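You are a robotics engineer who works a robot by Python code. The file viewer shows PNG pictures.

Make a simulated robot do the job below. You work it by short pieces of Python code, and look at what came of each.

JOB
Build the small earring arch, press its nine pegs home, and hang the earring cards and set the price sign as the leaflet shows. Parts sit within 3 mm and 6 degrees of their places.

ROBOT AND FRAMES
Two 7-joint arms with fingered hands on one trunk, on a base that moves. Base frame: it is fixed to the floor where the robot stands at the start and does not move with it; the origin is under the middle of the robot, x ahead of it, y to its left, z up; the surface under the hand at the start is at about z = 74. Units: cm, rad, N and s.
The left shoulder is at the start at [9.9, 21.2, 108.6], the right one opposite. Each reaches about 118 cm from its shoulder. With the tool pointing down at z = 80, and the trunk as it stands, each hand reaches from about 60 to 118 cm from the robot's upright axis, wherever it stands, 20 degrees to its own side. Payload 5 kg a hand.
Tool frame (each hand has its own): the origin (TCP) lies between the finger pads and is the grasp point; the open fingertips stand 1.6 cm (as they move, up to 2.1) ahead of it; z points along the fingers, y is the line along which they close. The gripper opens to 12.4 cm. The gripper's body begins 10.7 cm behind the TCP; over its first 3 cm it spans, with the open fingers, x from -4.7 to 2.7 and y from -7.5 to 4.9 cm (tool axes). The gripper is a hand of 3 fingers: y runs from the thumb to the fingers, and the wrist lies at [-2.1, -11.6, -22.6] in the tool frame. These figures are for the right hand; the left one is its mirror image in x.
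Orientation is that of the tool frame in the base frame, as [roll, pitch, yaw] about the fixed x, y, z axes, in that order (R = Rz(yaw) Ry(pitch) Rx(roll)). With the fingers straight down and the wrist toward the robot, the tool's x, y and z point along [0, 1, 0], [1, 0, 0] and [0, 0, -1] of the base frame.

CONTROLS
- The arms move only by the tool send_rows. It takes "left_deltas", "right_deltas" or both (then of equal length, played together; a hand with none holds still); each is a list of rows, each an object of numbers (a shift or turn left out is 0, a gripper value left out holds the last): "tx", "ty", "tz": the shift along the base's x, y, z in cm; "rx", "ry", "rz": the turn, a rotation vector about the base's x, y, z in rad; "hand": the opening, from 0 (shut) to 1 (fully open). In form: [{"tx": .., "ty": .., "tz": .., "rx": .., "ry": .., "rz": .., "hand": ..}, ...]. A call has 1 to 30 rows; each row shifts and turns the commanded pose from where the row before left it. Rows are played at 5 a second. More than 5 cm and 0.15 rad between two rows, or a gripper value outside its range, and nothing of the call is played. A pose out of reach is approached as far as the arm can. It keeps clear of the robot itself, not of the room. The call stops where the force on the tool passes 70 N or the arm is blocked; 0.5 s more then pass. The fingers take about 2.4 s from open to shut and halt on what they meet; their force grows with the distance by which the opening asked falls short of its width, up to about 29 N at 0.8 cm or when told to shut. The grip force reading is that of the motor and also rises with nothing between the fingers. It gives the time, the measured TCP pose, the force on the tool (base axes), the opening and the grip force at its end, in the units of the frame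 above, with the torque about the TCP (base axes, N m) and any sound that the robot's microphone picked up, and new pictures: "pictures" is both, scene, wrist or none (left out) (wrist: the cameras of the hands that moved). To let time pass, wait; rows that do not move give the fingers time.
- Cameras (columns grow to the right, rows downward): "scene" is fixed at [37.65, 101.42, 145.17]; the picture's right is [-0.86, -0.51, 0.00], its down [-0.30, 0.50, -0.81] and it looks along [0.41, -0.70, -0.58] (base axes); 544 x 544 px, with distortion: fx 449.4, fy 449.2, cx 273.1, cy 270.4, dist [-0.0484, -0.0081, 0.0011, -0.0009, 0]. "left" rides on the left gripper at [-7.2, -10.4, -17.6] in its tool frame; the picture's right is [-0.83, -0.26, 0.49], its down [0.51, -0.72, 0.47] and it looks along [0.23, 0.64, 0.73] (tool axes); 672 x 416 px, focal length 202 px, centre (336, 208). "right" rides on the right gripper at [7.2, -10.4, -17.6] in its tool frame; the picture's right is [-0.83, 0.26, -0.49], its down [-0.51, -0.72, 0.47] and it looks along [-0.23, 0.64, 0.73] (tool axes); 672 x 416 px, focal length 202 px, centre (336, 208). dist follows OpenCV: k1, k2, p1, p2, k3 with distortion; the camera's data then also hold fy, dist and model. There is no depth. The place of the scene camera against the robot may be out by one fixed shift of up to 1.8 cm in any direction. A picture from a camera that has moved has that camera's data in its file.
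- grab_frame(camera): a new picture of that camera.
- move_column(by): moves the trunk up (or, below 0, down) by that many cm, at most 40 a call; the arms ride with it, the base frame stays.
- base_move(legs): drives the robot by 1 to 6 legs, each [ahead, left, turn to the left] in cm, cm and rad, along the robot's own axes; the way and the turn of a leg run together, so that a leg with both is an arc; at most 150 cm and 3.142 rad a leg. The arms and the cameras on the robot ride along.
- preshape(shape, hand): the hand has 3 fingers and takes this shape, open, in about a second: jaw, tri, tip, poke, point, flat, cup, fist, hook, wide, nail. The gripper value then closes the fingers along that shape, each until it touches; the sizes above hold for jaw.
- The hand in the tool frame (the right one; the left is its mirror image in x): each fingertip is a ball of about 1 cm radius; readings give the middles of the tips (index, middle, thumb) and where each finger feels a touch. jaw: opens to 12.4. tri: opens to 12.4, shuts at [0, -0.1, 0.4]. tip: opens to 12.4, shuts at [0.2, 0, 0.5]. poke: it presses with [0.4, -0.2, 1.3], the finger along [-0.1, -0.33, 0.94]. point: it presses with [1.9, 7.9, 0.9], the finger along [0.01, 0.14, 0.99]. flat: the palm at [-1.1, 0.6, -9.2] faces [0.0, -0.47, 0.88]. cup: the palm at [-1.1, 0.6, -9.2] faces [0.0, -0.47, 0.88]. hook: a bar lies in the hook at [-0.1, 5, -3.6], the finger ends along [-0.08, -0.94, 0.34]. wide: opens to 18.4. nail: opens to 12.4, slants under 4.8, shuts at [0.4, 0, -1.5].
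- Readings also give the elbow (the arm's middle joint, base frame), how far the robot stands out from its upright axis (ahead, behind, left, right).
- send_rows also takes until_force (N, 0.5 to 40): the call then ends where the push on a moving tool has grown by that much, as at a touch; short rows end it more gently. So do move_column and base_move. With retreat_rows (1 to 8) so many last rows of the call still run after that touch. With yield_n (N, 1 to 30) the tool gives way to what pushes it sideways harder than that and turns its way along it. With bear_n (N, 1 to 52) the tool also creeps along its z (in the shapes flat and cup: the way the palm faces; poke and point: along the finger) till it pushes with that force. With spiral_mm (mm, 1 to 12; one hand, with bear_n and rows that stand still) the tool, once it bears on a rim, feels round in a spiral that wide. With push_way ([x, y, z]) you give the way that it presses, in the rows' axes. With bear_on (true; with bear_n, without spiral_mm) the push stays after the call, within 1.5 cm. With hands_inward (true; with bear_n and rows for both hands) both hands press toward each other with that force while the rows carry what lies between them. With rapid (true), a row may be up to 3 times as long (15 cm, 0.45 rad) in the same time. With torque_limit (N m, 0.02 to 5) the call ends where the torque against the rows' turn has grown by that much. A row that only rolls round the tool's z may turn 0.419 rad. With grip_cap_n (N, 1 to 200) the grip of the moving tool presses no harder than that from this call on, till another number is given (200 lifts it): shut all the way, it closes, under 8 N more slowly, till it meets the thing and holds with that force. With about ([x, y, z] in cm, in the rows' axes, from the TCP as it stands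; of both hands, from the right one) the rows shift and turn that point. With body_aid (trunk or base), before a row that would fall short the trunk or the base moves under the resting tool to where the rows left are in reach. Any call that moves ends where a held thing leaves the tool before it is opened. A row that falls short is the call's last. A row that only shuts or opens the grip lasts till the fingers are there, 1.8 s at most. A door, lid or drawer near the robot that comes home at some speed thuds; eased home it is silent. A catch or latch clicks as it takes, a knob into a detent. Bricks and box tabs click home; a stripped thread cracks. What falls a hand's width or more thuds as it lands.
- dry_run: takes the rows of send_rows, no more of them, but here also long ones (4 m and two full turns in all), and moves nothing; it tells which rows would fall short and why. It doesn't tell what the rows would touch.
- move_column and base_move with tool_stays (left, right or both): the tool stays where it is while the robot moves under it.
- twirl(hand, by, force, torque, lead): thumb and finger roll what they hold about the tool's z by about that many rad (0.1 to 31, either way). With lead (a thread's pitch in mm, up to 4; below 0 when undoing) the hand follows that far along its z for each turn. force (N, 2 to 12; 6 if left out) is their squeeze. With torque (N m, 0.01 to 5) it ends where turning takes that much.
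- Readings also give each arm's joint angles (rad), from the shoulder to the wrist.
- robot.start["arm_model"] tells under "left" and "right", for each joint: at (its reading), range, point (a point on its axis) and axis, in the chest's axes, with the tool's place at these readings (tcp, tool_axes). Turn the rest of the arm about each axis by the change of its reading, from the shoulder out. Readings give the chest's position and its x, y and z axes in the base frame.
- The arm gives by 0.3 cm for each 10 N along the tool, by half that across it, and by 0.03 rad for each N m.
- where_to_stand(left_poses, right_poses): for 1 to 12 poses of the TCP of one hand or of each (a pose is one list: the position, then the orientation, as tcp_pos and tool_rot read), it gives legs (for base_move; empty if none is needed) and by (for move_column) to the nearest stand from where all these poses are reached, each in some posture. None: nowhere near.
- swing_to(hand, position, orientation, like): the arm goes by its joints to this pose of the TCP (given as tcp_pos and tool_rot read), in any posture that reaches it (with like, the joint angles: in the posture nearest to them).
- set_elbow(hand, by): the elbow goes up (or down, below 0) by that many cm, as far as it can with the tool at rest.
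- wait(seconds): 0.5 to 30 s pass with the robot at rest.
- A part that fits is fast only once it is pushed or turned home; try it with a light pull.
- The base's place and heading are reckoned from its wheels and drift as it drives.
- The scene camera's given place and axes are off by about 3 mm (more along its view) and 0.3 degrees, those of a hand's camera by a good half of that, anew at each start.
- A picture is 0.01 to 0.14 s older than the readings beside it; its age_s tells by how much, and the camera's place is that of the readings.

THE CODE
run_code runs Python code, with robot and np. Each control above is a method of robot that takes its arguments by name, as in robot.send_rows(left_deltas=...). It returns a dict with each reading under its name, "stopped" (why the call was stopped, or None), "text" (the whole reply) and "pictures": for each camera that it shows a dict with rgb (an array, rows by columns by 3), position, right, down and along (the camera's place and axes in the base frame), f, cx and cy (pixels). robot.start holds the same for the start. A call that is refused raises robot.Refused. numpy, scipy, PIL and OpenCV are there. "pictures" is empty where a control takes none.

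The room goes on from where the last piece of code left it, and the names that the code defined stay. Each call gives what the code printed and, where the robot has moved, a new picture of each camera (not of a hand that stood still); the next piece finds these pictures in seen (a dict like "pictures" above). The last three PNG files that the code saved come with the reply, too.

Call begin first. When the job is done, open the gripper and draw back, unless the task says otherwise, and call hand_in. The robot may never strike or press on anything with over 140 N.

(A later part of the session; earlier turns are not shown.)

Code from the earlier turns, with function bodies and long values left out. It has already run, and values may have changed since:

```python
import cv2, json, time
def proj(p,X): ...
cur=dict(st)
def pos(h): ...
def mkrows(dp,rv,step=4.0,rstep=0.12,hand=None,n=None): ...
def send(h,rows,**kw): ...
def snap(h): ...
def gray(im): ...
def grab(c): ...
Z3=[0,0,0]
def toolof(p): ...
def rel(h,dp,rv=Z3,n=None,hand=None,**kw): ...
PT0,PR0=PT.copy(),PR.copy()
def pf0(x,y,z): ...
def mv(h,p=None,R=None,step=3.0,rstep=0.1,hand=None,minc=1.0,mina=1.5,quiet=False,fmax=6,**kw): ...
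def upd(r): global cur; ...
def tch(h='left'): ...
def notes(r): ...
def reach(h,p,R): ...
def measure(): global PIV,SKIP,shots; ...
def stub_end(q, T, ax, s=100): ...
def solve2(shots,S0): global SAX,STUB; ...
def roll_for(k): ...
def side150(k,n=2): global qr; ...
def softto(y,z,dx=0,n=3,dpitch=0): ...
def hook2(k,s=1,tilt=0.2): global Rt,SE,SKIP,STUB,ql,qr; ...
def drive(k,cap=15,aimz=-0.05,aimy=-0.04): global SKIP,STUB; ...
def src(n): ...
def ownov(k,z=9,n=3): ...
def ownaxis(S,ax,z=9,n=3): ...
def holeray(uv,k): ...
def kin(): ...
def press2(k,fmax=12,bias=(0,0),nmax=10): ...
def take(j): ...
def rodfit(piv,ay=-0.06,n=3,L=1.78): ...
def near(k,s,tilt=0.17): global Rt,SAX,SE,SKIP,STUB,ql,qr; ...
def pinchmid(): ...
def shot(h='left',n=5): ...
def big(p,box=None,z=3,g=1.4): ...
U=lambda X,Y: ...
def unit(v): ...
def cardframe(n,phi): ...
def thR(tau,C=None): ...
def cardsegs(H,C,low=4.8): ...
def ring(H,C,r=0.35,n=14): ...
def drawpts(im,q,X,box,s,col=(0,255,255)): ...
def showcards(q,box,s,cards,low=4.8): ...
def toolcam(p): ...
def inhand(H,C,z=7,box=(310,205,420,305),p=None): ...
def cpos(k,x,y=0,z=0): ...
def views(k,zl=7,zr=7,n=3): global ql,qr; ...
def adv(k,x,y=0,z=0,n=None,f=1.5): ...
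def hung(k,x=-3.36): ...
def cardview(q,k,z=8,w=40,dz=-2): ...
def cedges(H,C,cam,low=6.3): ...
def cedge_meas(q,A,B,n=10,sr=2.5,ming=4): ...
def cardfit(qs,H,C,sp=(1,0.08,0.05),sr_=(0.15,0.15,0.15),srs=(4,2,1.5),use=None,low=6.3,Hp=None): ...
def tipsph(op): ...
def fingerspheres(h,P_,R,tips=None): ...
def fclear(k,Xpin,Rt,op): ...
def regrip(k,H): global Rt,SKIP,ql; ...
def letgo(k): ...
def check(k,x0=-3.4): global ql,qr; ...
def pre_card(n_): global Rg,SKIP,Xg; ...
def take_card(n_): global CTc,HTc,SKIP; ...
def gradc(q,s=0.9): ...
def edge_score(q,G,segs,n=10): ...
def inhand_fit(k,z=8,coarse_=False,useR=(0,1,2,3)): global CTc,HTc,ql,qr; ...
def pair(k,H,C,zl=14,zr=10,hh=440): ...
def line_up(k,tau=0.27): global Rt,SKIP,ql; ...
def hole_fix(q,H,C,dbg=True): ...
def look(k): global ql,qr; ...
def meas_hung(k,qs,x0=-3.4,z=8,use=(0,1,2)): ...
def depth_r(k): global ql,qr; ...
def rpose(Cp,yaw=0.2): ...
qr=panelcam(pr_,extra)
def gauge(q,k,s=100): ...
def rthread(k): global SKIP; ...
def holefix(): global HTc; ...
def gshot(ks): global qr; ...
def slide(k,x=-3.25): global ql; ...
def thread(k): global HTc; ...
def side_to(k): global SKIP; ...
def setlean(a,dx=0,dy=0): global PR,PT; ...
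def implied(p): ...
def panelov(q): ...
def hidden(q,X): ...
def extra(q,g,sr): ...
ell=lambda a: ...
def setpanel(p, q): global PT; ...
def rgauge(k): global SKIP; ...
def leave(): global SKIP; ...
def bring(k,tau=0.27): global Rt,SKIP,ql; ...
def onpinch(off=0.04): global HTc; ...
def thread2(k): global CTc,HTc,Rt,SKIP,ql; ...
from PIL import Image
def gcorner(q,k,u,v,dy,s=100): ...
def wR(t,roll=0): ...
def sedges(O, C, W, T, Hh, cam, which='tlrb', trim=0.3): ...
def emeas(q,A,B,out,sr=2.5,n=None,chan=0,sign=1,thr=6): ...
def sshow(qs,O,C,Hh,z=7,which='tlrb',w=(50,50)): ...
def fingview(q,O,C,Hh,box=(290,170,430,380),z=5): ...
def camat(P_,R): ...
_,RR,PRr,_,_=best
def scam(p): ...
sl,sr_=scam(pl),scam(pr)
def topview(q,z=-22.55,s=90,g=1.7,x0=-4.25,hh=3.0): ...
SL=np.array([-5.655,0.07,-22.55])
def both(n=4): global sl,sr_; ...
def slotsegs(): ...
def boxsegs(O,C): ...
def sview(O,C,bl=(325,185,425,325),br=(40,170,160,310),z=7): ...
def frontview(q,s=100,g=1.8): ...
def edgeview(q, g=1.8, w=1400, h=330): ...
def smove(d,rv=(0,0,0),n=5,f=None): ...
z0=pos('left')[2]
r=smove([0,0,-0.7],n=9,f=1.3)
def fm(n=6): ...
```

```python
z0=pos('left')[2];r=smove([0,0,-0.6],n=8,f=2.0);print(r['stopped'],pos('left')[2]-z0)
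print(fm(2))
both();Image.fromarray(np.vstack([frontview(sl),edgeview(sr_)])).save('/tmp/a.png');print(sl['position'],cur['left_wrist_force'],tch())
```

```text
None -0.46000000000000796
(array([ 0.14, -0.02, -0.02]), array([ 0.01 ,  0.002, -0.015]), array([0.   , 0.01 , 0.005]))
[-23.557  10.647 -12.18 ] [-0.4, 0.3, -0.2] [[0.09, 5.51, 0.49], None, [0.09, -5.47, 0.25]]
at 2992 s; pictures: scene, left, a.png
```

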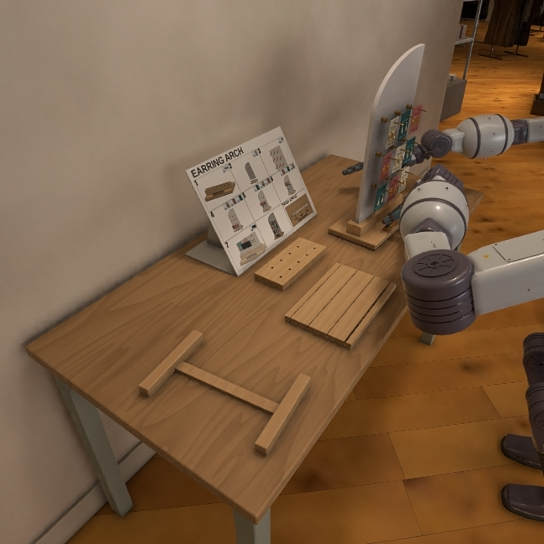

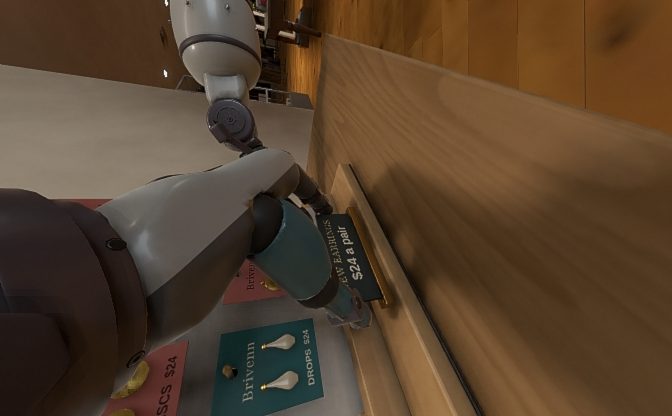

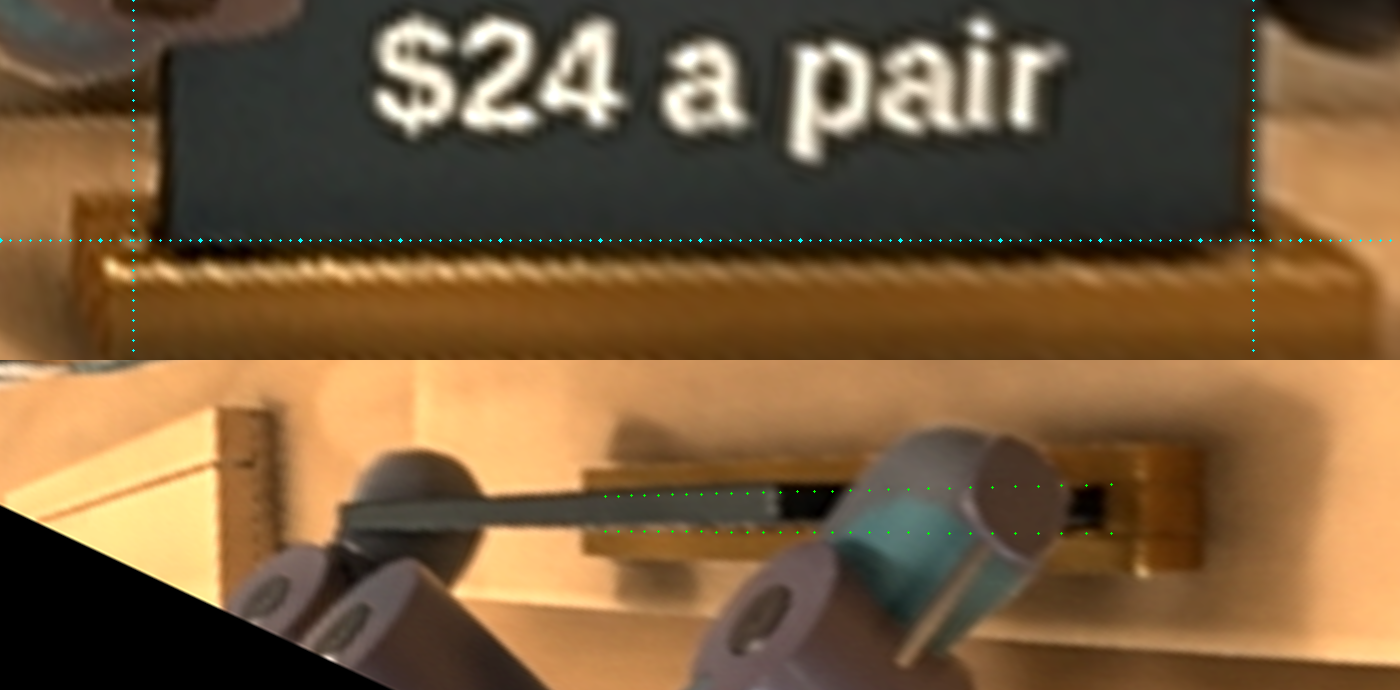

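```python
z0=pos('left')[2];r=smove([0,0,-0.75],n=10,f=2.0);print(r['stopped'],pos('left')[2]-z0)
print(fm(3))
both();Image.fromarray(np.vstack([frontview(sl),edgeview(sr_)])).save('/tmp/a.png');print(sl['position'],cur['left_wrist_force'],tch())
```

```text
STOP stopped in row 9 (left hand): the force on the tool changed by as much as was asked; the commanded pose now lies on the row's line, as far along as the tool got
stopped in row 9 (left hand): the force on the tool changed by as much as was asked; the commanded pose now lies on the row's line, as far along as the tool got -0.3400000000000034
(array([0.01, 0.44, 0.52]), array([-0.02 , -0.003, -0.03 ]), array([0.008, 0.014, 0.008]))
[-23.537  10.782 -12.64 ] [0.2, 0.5, 0.7] [[0.13, 5.57, 0.33], None, [0.14, -5.52, 0.26]]
at 2996 s; pictures: scene, left, a.png
```

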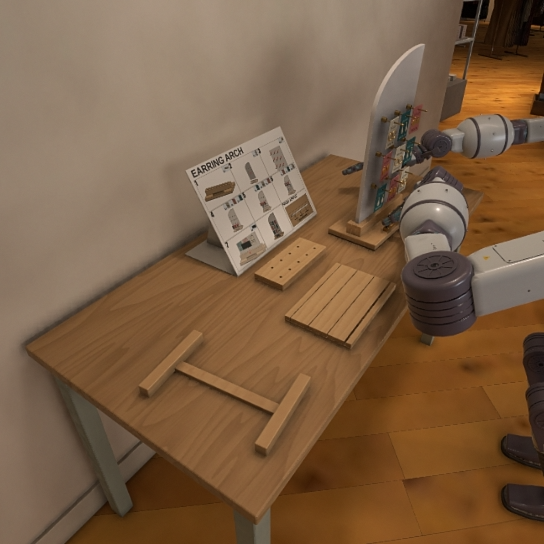

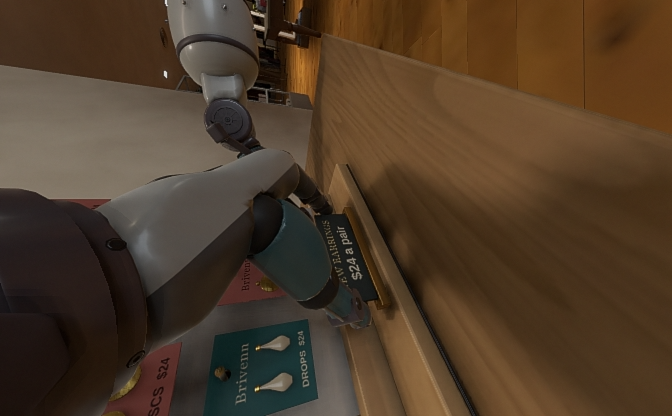

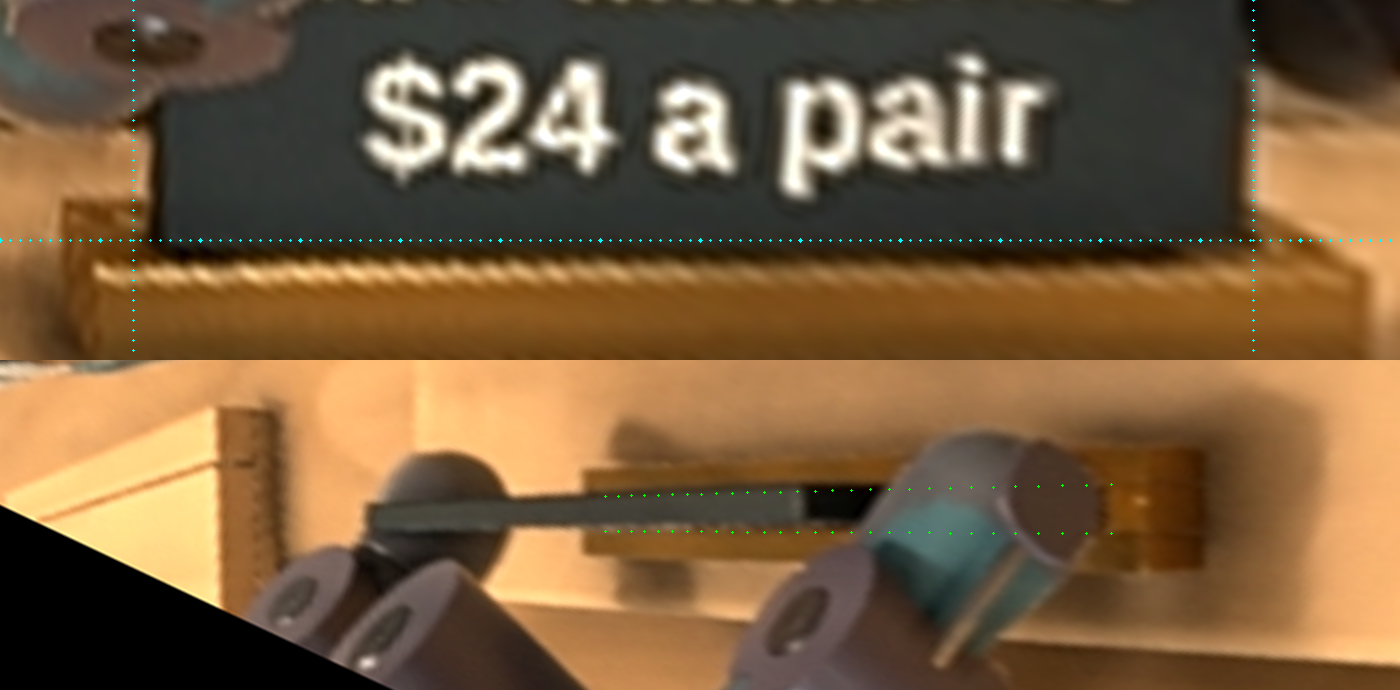

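```python
r=send('left',[dict(hand=0.87),{}],grip_cap_n=2);notes(r)
r=send('left',[dict(hand=h_) for h_ in (0.9,0.93,0.96,1.0)]+[{},{},{}]);notes(r);print(tch(),cur['left_opening'],cur['left_fingertips'])
both(3);a=edgeview(sr_)
if tch() is None:
    r=send('left',mkrows(PR0@np.array([-2.2,0,1.2]),Z3,n=10),until_force=2);notes(r);print(r['stopped'],tch())
    if not r['stopped']: r=rel('left',PR0@np.array([-3.5,0,2.0]),n=6);notes(r)
both(4);Image.fromarray(np.vstack([a,edgeview(sr_),frontview(sl)])).save('/tmp/a.png')
```

```text
None 11.74 [[0.03, 6.9, 0.4], [1.22, -0.39, -5.68], [-0.04, -7.22, 0.17]]
None None
at 3015 s; pictures: scene, left, a.png
```

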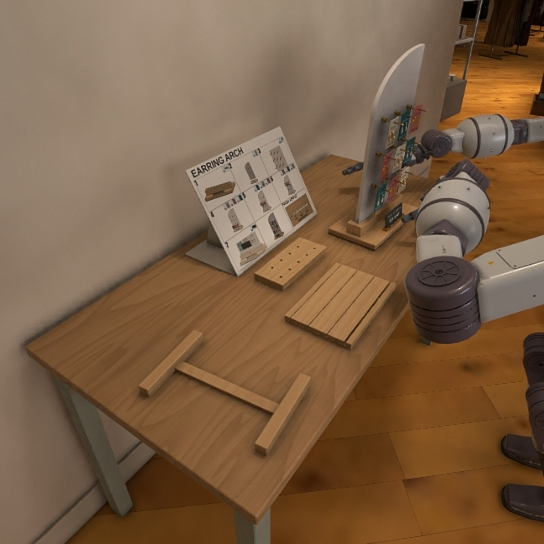

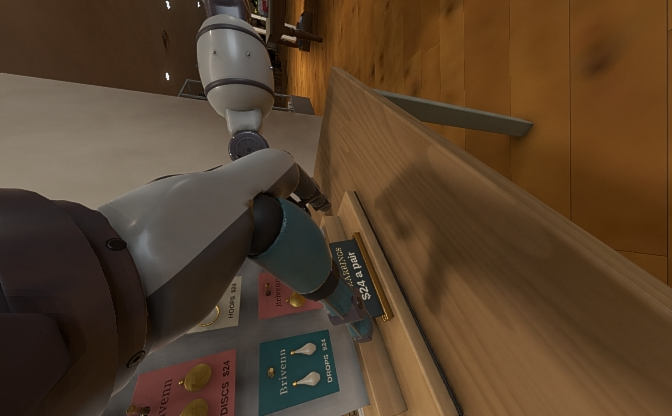

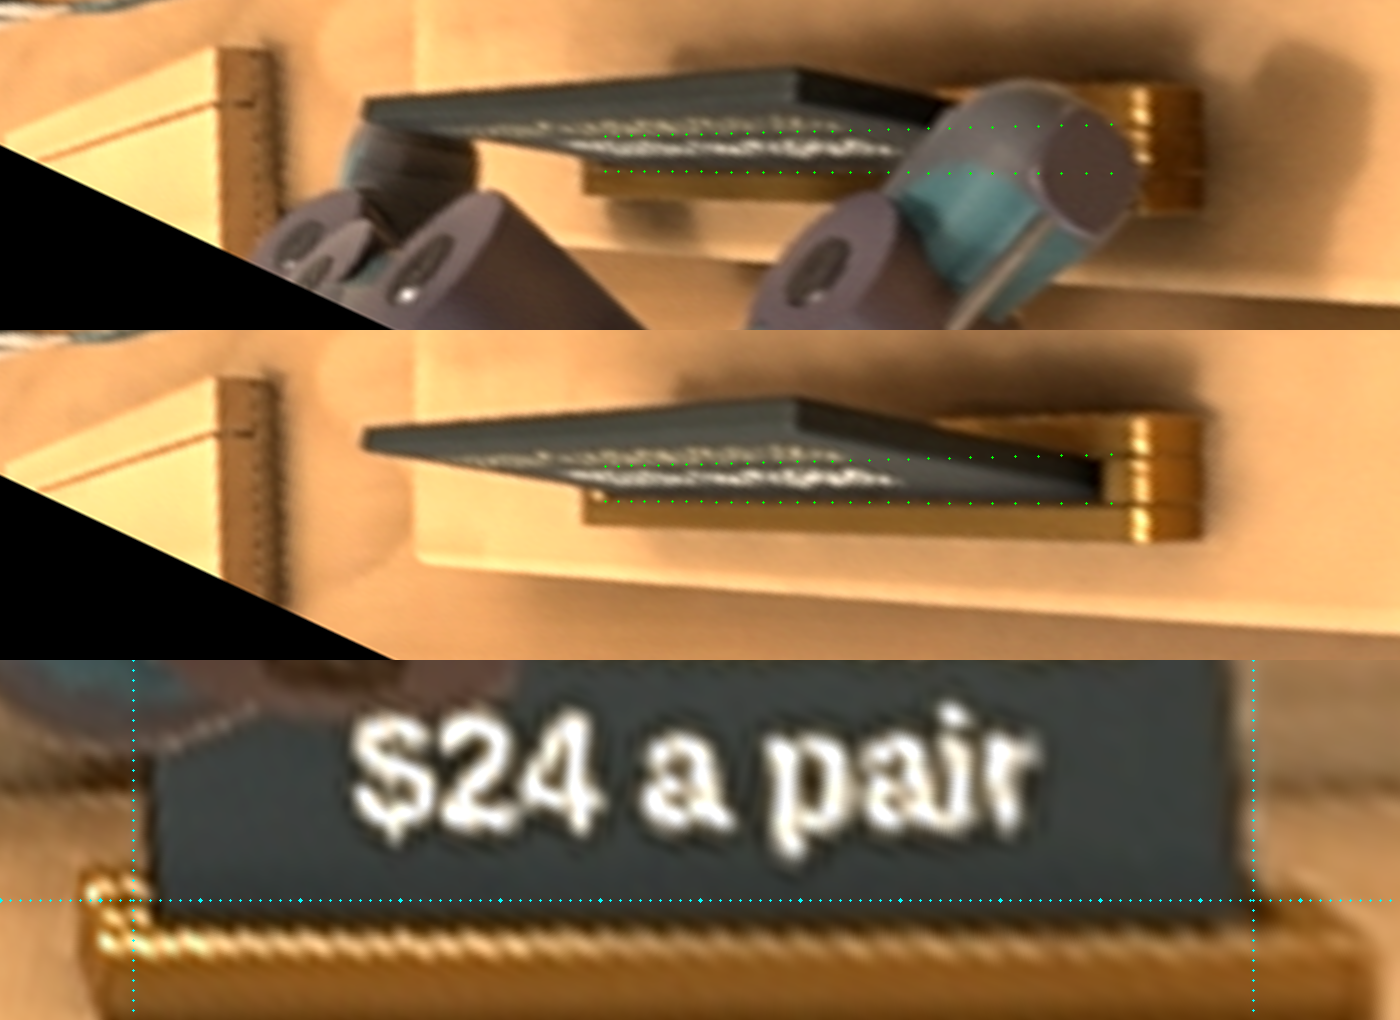

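```python
r=send('left',[dict(hand=0.48),{},{},{}],grip_cap_n=200);notes(r);tp=np.array(cur['left_fingertips']);print(tp,cur['left_opening'])
def tips():
    p=snap('left');t,R=toolof(scam(p));return (t+np.array(cur['left_fingertips'])[[0,2]]@R.T)
T_=tips();print(T_)
d=np.array([-6.6,0.07,-16.2])-T_.mean(0);print(d)
r=send('left',mkrows(PR0@d,Z3,n=8),until_force=2.5);notes(r);r=upd(robot.wait(seconds=0.5))
T_=tips();print(T_);both(4)
def edge2(q,g=1.6,w=1400,h=700,e0=5,e1=50):
    c=q['position'];el=np.linspace(np.radians(e0),np.radians(e1),w);xs=(h/2-np.arange(h))/89.1
    X=np.stack(np.broadcast_arrays(c[0]+xs[:,None],c[1]+20*np.cos(el)[None],c[2]-20*np.sin(el)[None]),-1)
    uv=proj(q,X.reshape(-1,3)).reshape(h,w,2).astype(np.float32);im=cv2.remap(np.clip(q['rgb']*g,0,255).astype(np.uint8),uv[...,0],uv[...,1],cv2.INTER_CUBIC)
    def px(P):
        d=P-c;rr=np.hypot(d[1],d[2]);return (np.arctan2(-d[2],d[1])-el[0])/(el[-1]-el[0])*(w-1),h/2-d[0]/rr*20*89.1
    for y in np.linspace(-5.5,5.5,23):
        for x in (-0.175,0.175): u,v=px(SL+[x,y,4.05]);cv2.circle(im,(int(round(u)),int(round(v))),1,(0,255,0),-1)
    for P in T_:
        u,v=px(P);cv2.circle(im,(int(u),int(v)),int(20*89.1/np.linalg.norm(P-c)),(255,0,255),1)
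    return np.rot90(im,-1).copy()[200:1300]
Image.fromarray(edge2(sr_)).save('/tmp/a.png')
```

```text
[[ 0.01  3.83  0.54]
 [ 1.22 -0.39 -5.68]
 [-0.01 -4.06  0.42]] 5.91
[[-11.445  -4.011 -17.07 ]
 [-11.452   3.88  -17.075]]
[4.849 0.135 0.873]
[[ -6.607  -4.014 -16.115]
 [ -6.607   3.877 -16.119]]
at 3024 s; pictures: scene, left, a.png
```

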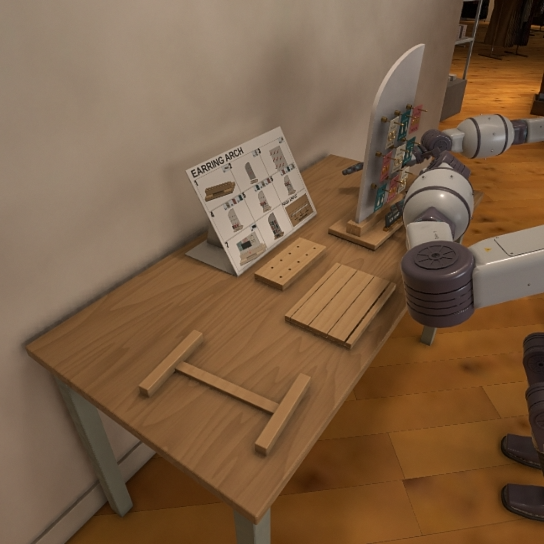

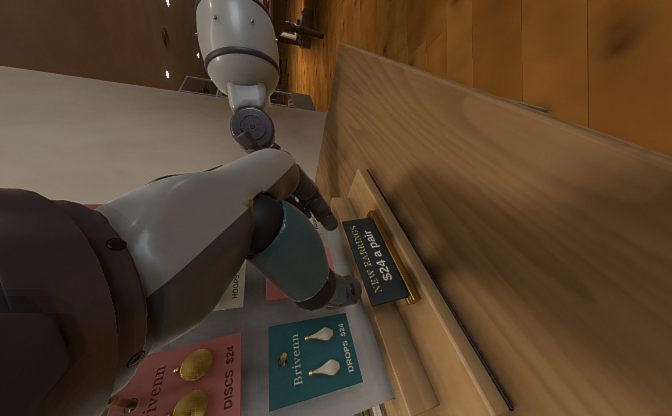

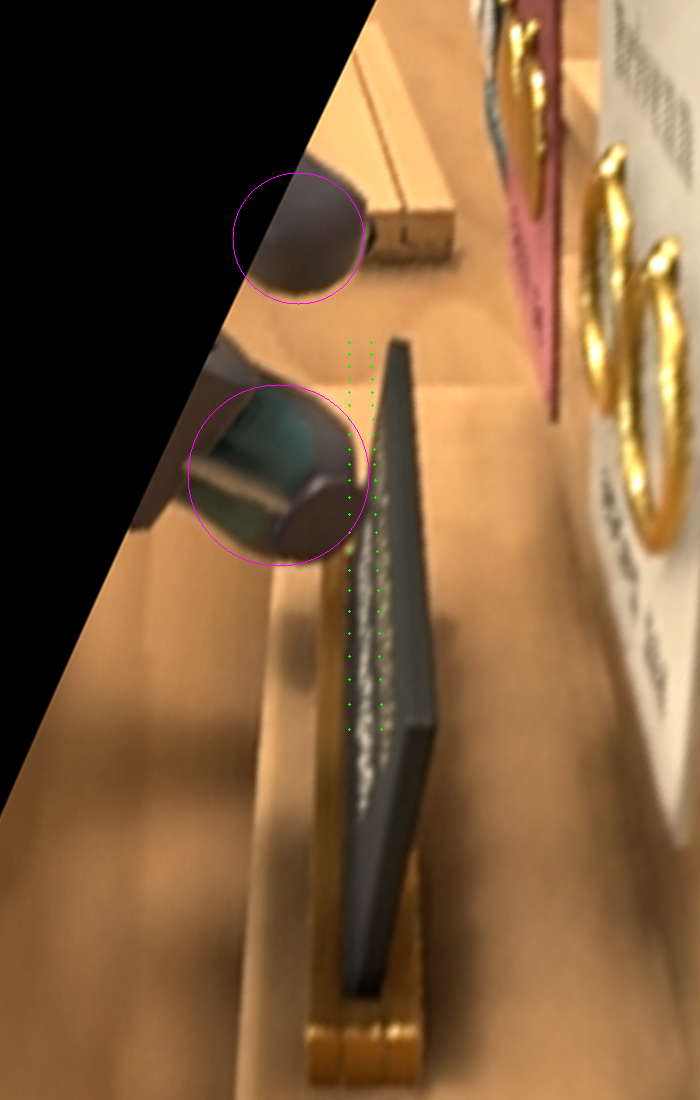

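```python
def nudge(d,n=6,f=None):
    kw=dict(until_force=f) if f else {}
    r=send('left',mkrows(PR0@np.array(d,float),Z3,n=n),**kw);notes(r);upd(robot.wait(seconds=0.5));return r
d=np.array([-4.75,0.0,-17.1])-T_.mean(0);r=nudge(d,10,2.5)
T_=tips();print(T_,tch());both(3);a=edge2(sr_)
if tch() is None and not r['stopped']:
    for i in range(8):
        r=nudge([0,0,-0.12],2)
        if tch() is not None: break
T_=tips();print(T_,tch(),fm(2));both(3)
Image.fromarray(np.hstack([a,edge2(sr_)])).save('/tmp/a.png')
```

```text
[[ -4.723  -3.757 -17.146]
 [ -4.735   4.134 -17.153]] None
[[ -4.766  -3.829 -17.547]
 [ -4.831   4.063 -17.486]] [None, None, [-0.82, -4.1, 0.97]] (array([ 0.01, -0.06,  0.64]), array([ 0.041, -0.004, -0.02 ]), array([0.01, 0.  , 0.02]))
at 3035 s; pictures: scene, left, a.png
```

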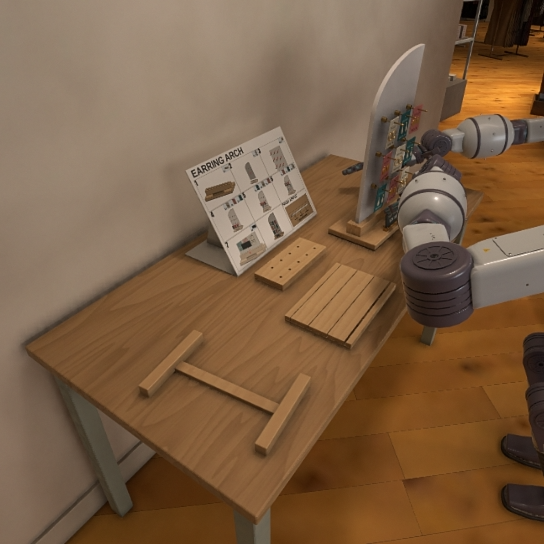

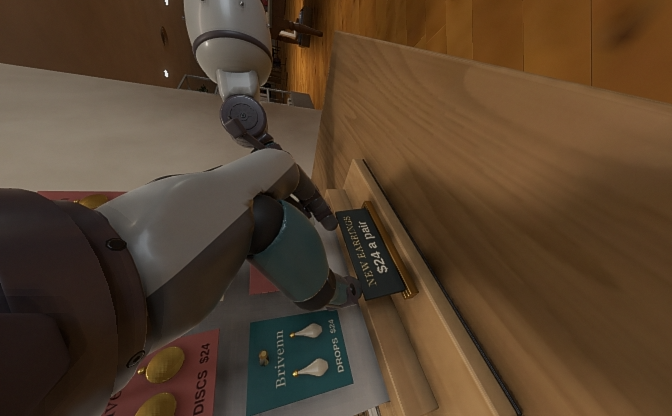

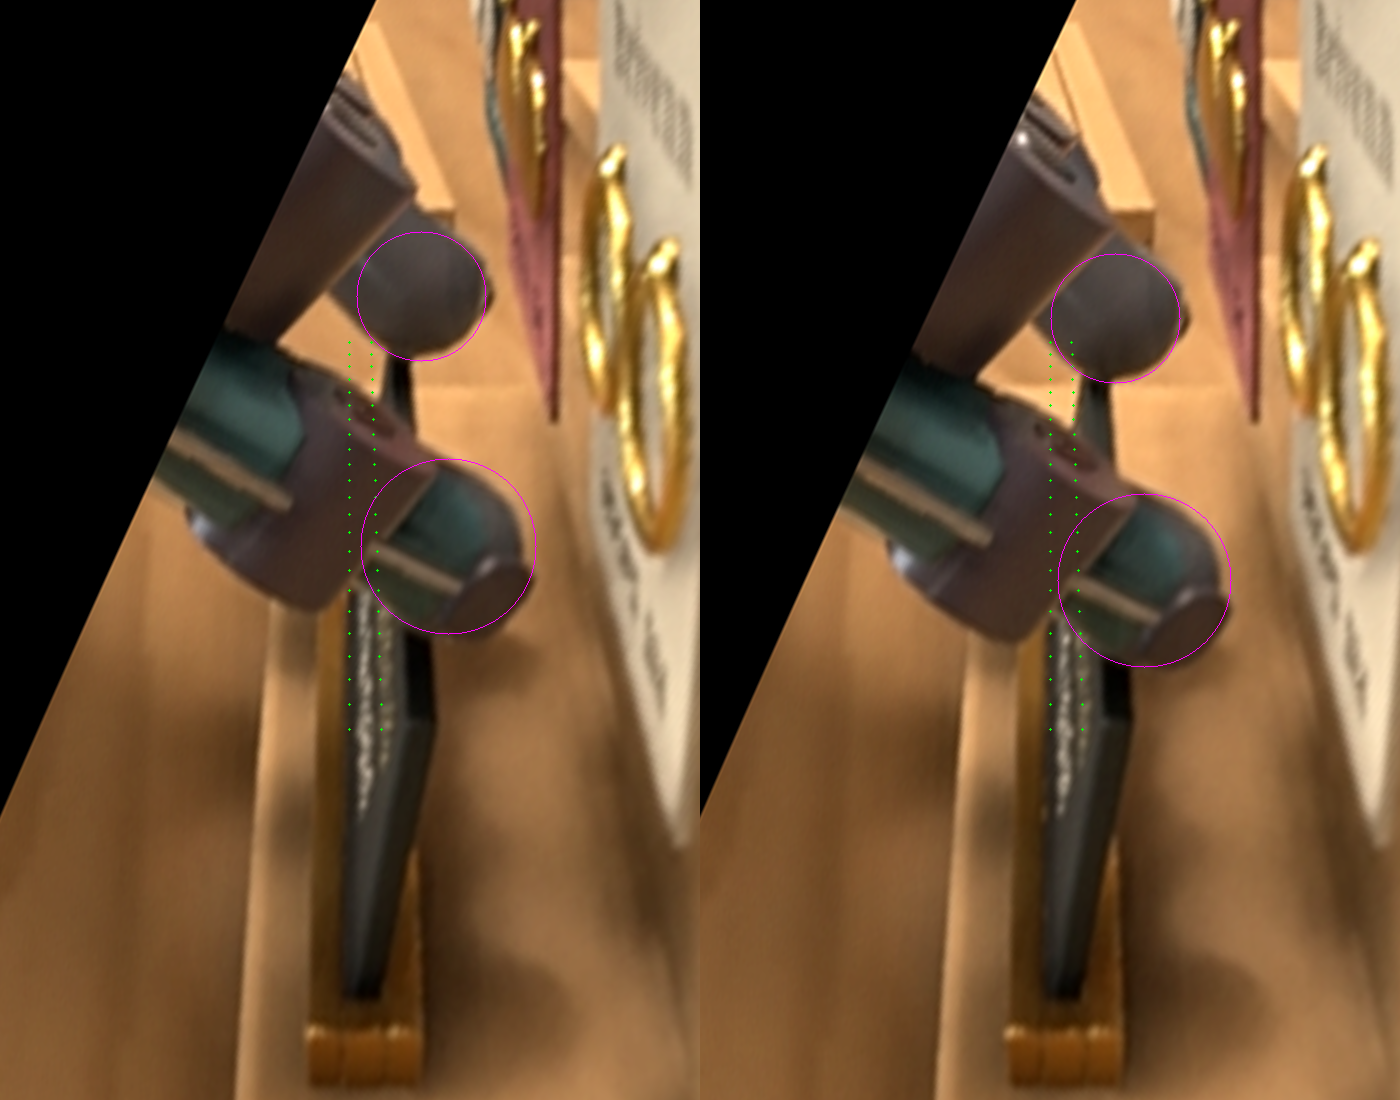

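```python
r=nudge([-0.3,0,0],6);T_=tips();print(T_,tch(),fm(1));both(3);a=edge2(sr_)
r=nudge([-0.25,0,0],6);T_=tips();print(T_,tch(),fm(1));both(3)
Image.fromarray(np.hstack([a,edge2(sr_)])).save('/tmp/a.png')
```

```text
[[ -5.172  -3.812 -17.451]
 [ -5.301   4.091 -17.408]] [None, None, [-0.68, -4.14, 1.06]] (array([-0.04, -0.26,  1.17]), array([ 0.034, -0.025,  0.01 ]), array([0., 0., 0.]))
[[ -5.276  -3.795 -17.435]
 [ -5.39    4.128 -17.481]] [None, None, [-0.71, -4.06, 0.97]] (array([-0.06,  0.  ,  3.62]), array([ 0.097,  0.025, -0.01 ]), array([0., 0., 0.]))
at 3042 s; pictures: scene, left, a.png
```

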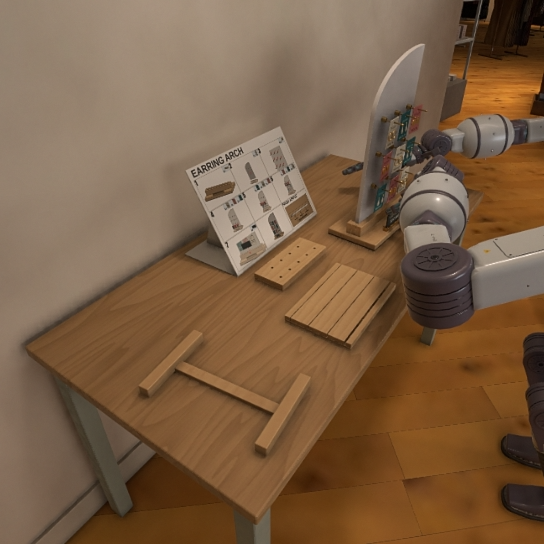

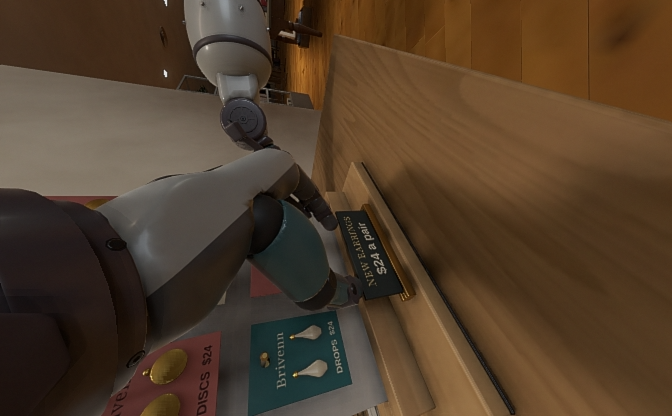

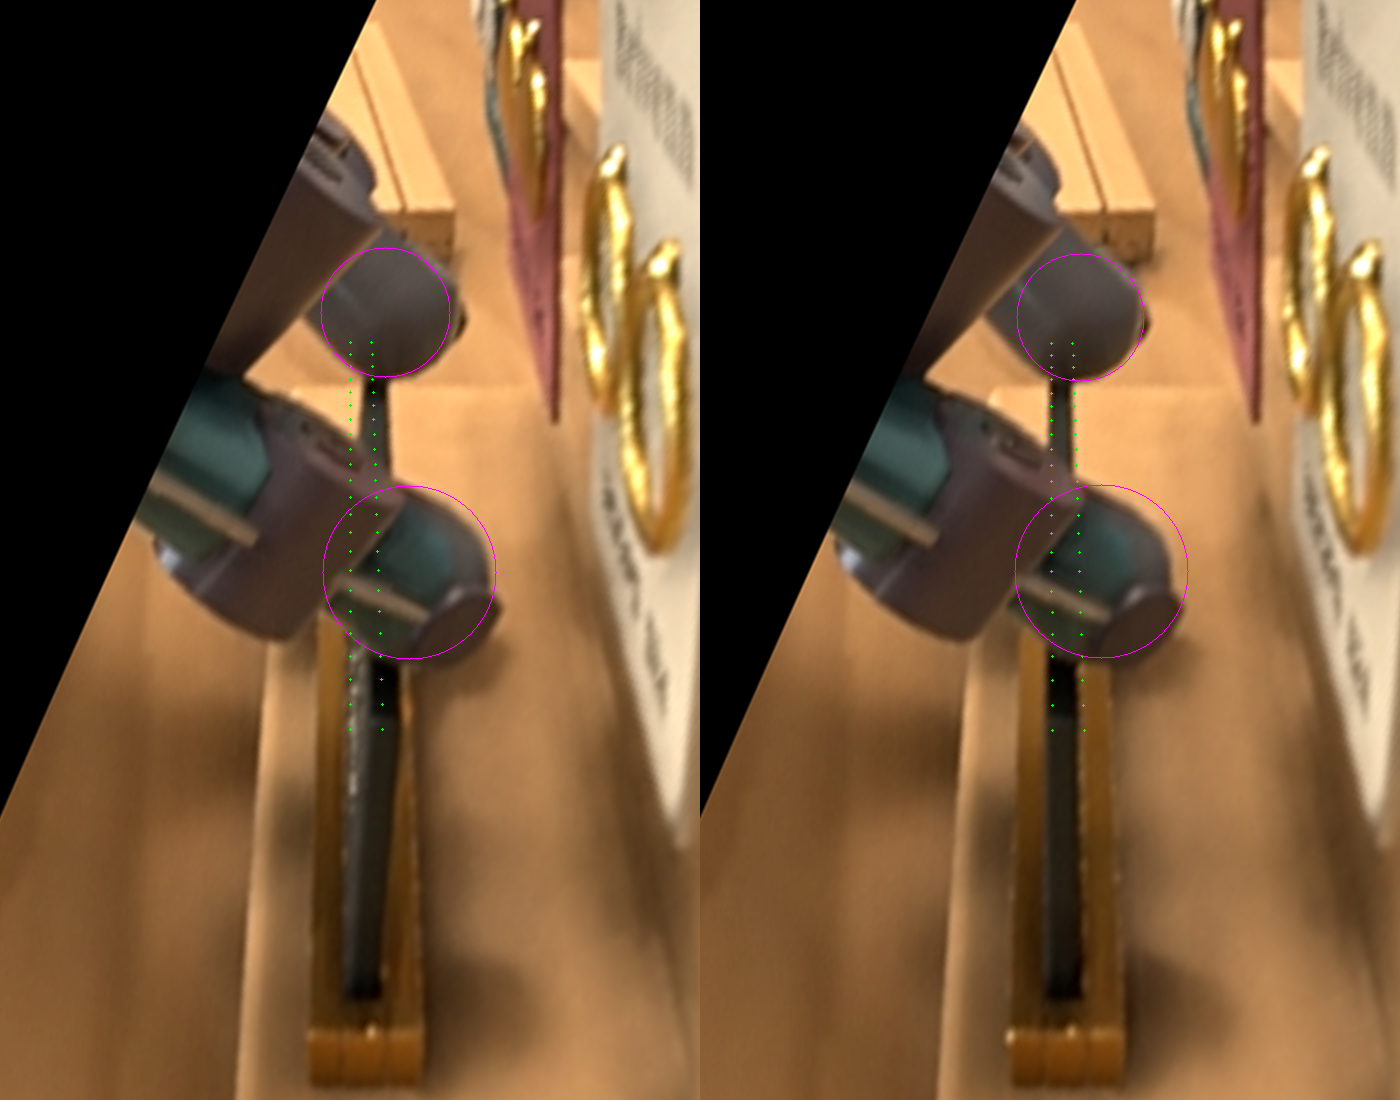

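```python
r=nudge([0,0,0.3],8);print(tch());r=nudge([-0.1,0,0.5],6);print(tch());T_=tips();print(T_);both(3);a=edge2(sr_)
r=nudge([-3.0,0,1.2],8,2.5);r=nudge([-3.0,0,0.8],5);upd(robot.wait(seconds=3));T_=tips();both(4)
Image.fromarray(np.hstack([a,edge2(sr_)])).save('/tmp/a.png')
```

```text
[None, None, [-0.91, -4.08, 1.24]]
None
[[ -5.428  -3.82  -16.853]
 [ -5.428   4.072 -16.808]]
at 3055 s; pictures: scene, left, a.png
```

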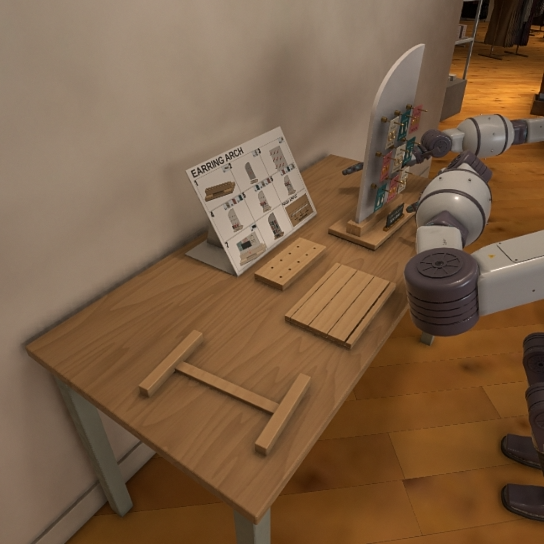

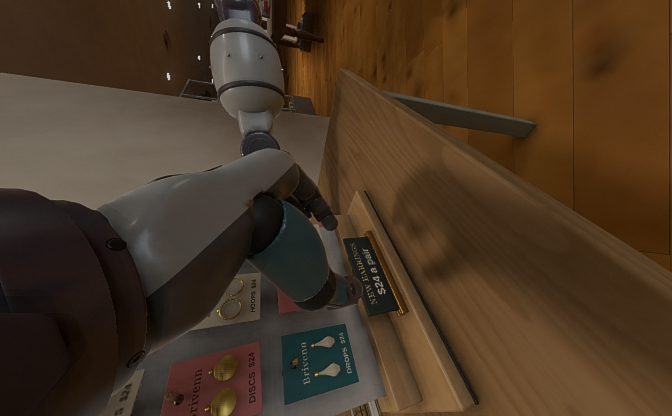

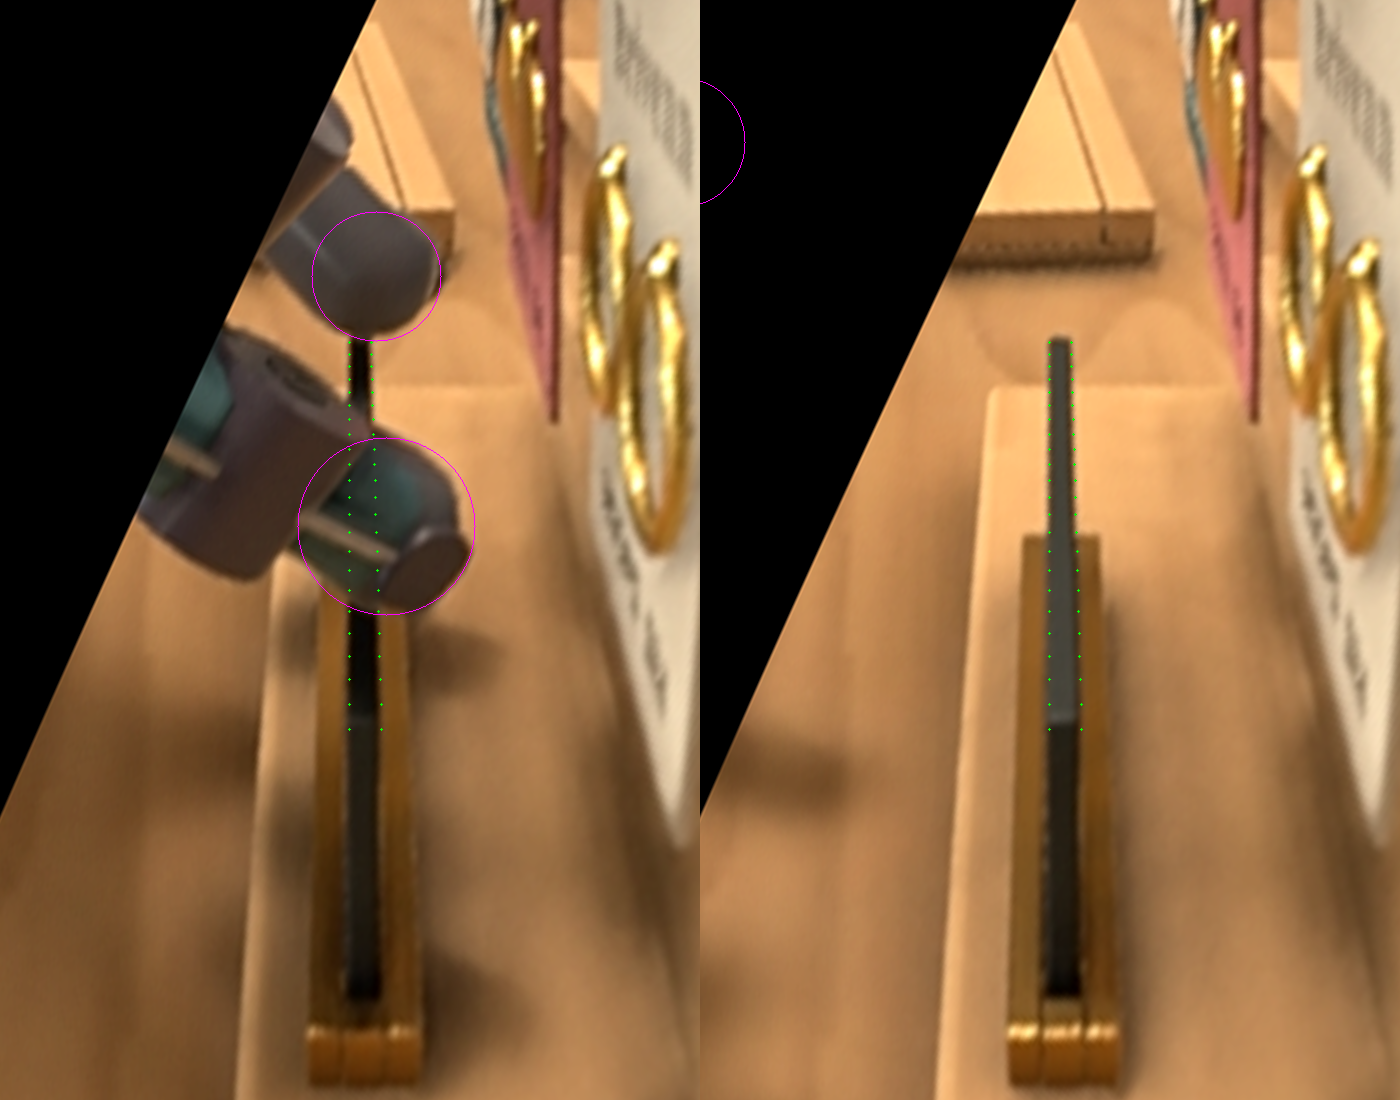

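```python
SKIP=set()
mv('right',PRr+PR0@[0,-2,2],RR,step=1.5,quiet=True)
mv('right',PRr+PR0@[0,-7,8],RR,step=2,quiet=True)
P1,R1=rpose((-3.5-0.023*21.8,-24.5,8),0.2)
mv('right',P1+PR0@[0,-7,0],R1,step=2.5,rstep=0.06,quiet=True)
mv('right',P1,R1,step=1.5)
a=gshot([3,4,5]);b=np.hstack([gauge(qr,j) for j in (6,7,8)])
Image.fromarray(np.vstack([a[200:720],b[200:720]])).save('/tmp/a.png')
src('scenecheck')
```

```text
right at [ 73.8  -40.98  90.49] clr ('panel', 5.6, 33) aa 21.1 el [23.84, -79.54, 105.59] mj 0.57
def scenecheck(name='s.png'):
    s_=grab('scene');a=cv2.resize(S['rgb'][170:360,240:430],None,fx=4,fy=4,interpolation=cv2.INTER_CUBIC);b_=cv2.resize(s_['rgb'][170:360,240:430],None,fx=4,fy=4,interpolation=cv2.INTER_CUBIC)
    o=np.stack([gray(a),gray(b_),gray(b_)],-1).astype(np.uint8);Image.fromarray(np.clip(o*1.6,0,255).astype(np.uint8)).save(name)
at 3062 s; pictures: scene, right, a.png
```

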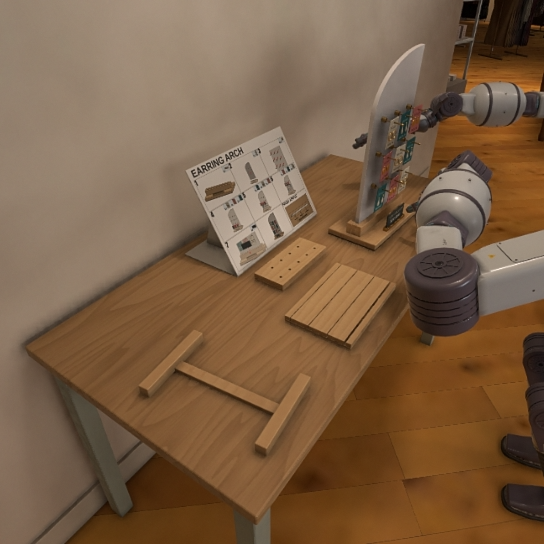

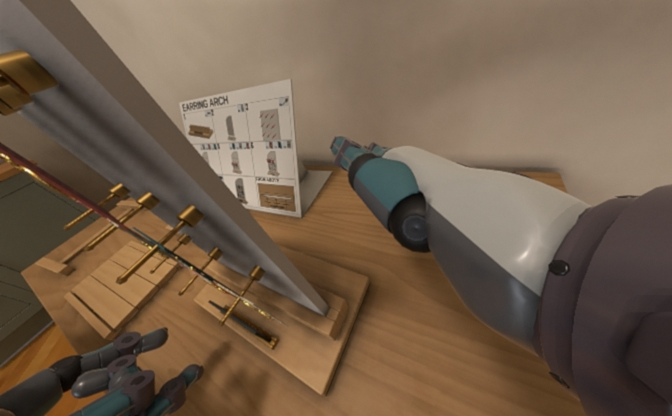

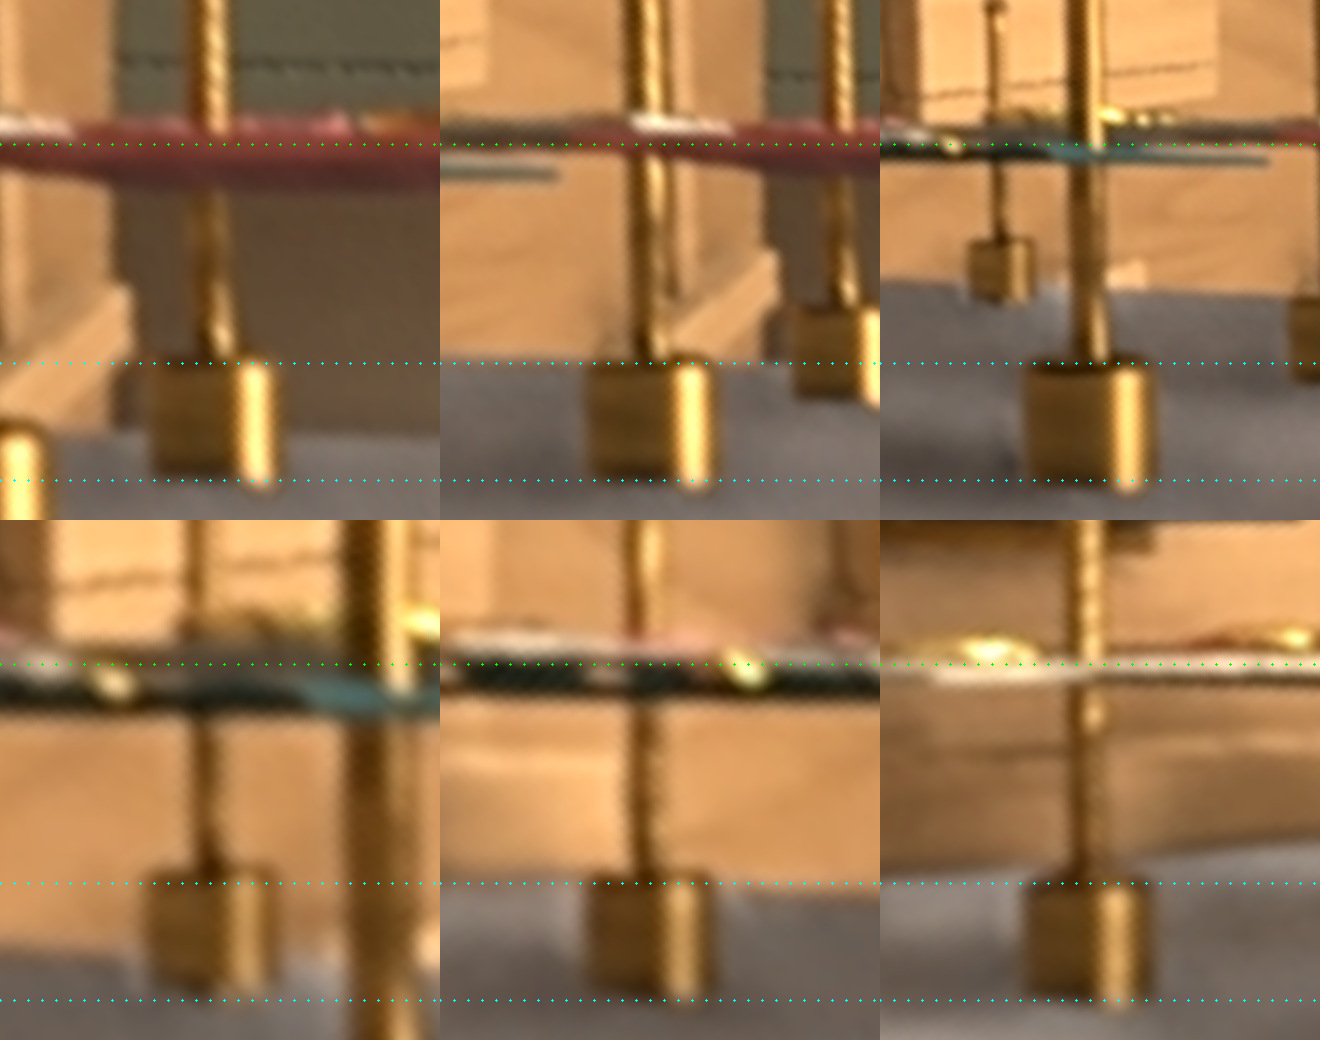

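```python
r=send('left',[dict(hand=0.3),{},{}]);print(cur['left_fingertips'])
for t in (0.75,1.0,1.2):
    for x in (-12,-1.5):
        print(t,x,reach('left',pf0(x,0,17),PR0@wR(t)))
def toppx(n=6):
    g=np.mean([gray(grab('scene')['rgb']) for i in range(n)],0);return g
g0=toppx();Image.fromarray(cv2.resize(np.clip(g0[30:130,360:450]*1.5,0,255).astype(np.uint8),None,fx=8,fy=8,interpolation=cv2.INTER_CUBIC)).save('/tmp/a.png')
```

```text
[[-0.06, 2.79, 0.49], [1.22, -0.39, -5.68], [-0.03, -2.91, 0.26]]
0.75 -12 ('e 0.0000', array([0.63, 0.87, 1.36, 0.38, 1.48, 0.93, 2.69]), ('peg1', 8.2, 22), array([ 46.,  32., 121.]), 'aa 20.9', 'every row is in reach')
0.75 -1.5 ('e 0.0000', array([0.62, 0.81, 1.27, 0.63, 1.42, 1.03, 2.49]), ('panel', -0.1, 22), array([ 48.,  30., 122.]), 'aa 18.9', 'every row is in reach')
1.0 -12 ('e 0.0000', array([0.7 , 0.89, 1.37, 0.24, 1.8 , 0.94, 2.74]), ('peg1', 8.2, 22), array([ 46.,  33., 118.]), 'aa 20.9', 'every row is in reach')
1.0 -1.5 ('e 0.0000', array([0.69, 0.84, 1.29, 0.49, 1.75, 1.08, 2.56]), ('panel', -0.2, 22), array([ 47.,  31., 118.]), 'aa 18.4', 'every row is in reach')
1.2 -12 ('e 0.0000', array([0.76, 0.9 , 1.35, 0.16, 2.07, 0.95, 2.77]), ('peg1', 8.2, 22), array([ 46.,  34., 116.]), 'aa 20.9', 'every row is in reach')
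1.2 -1.5 ('e 0.0000', array([0.76, 0.86, 1.3 , 0.4 , 2.03, 1.12, 2.61]), ('panel', -0.2, 22), array([ 47.,  32., 115.]), 'aa 18.0', 'every row is in reach')
at 3063 s; pictures: scene, left, a.png
```

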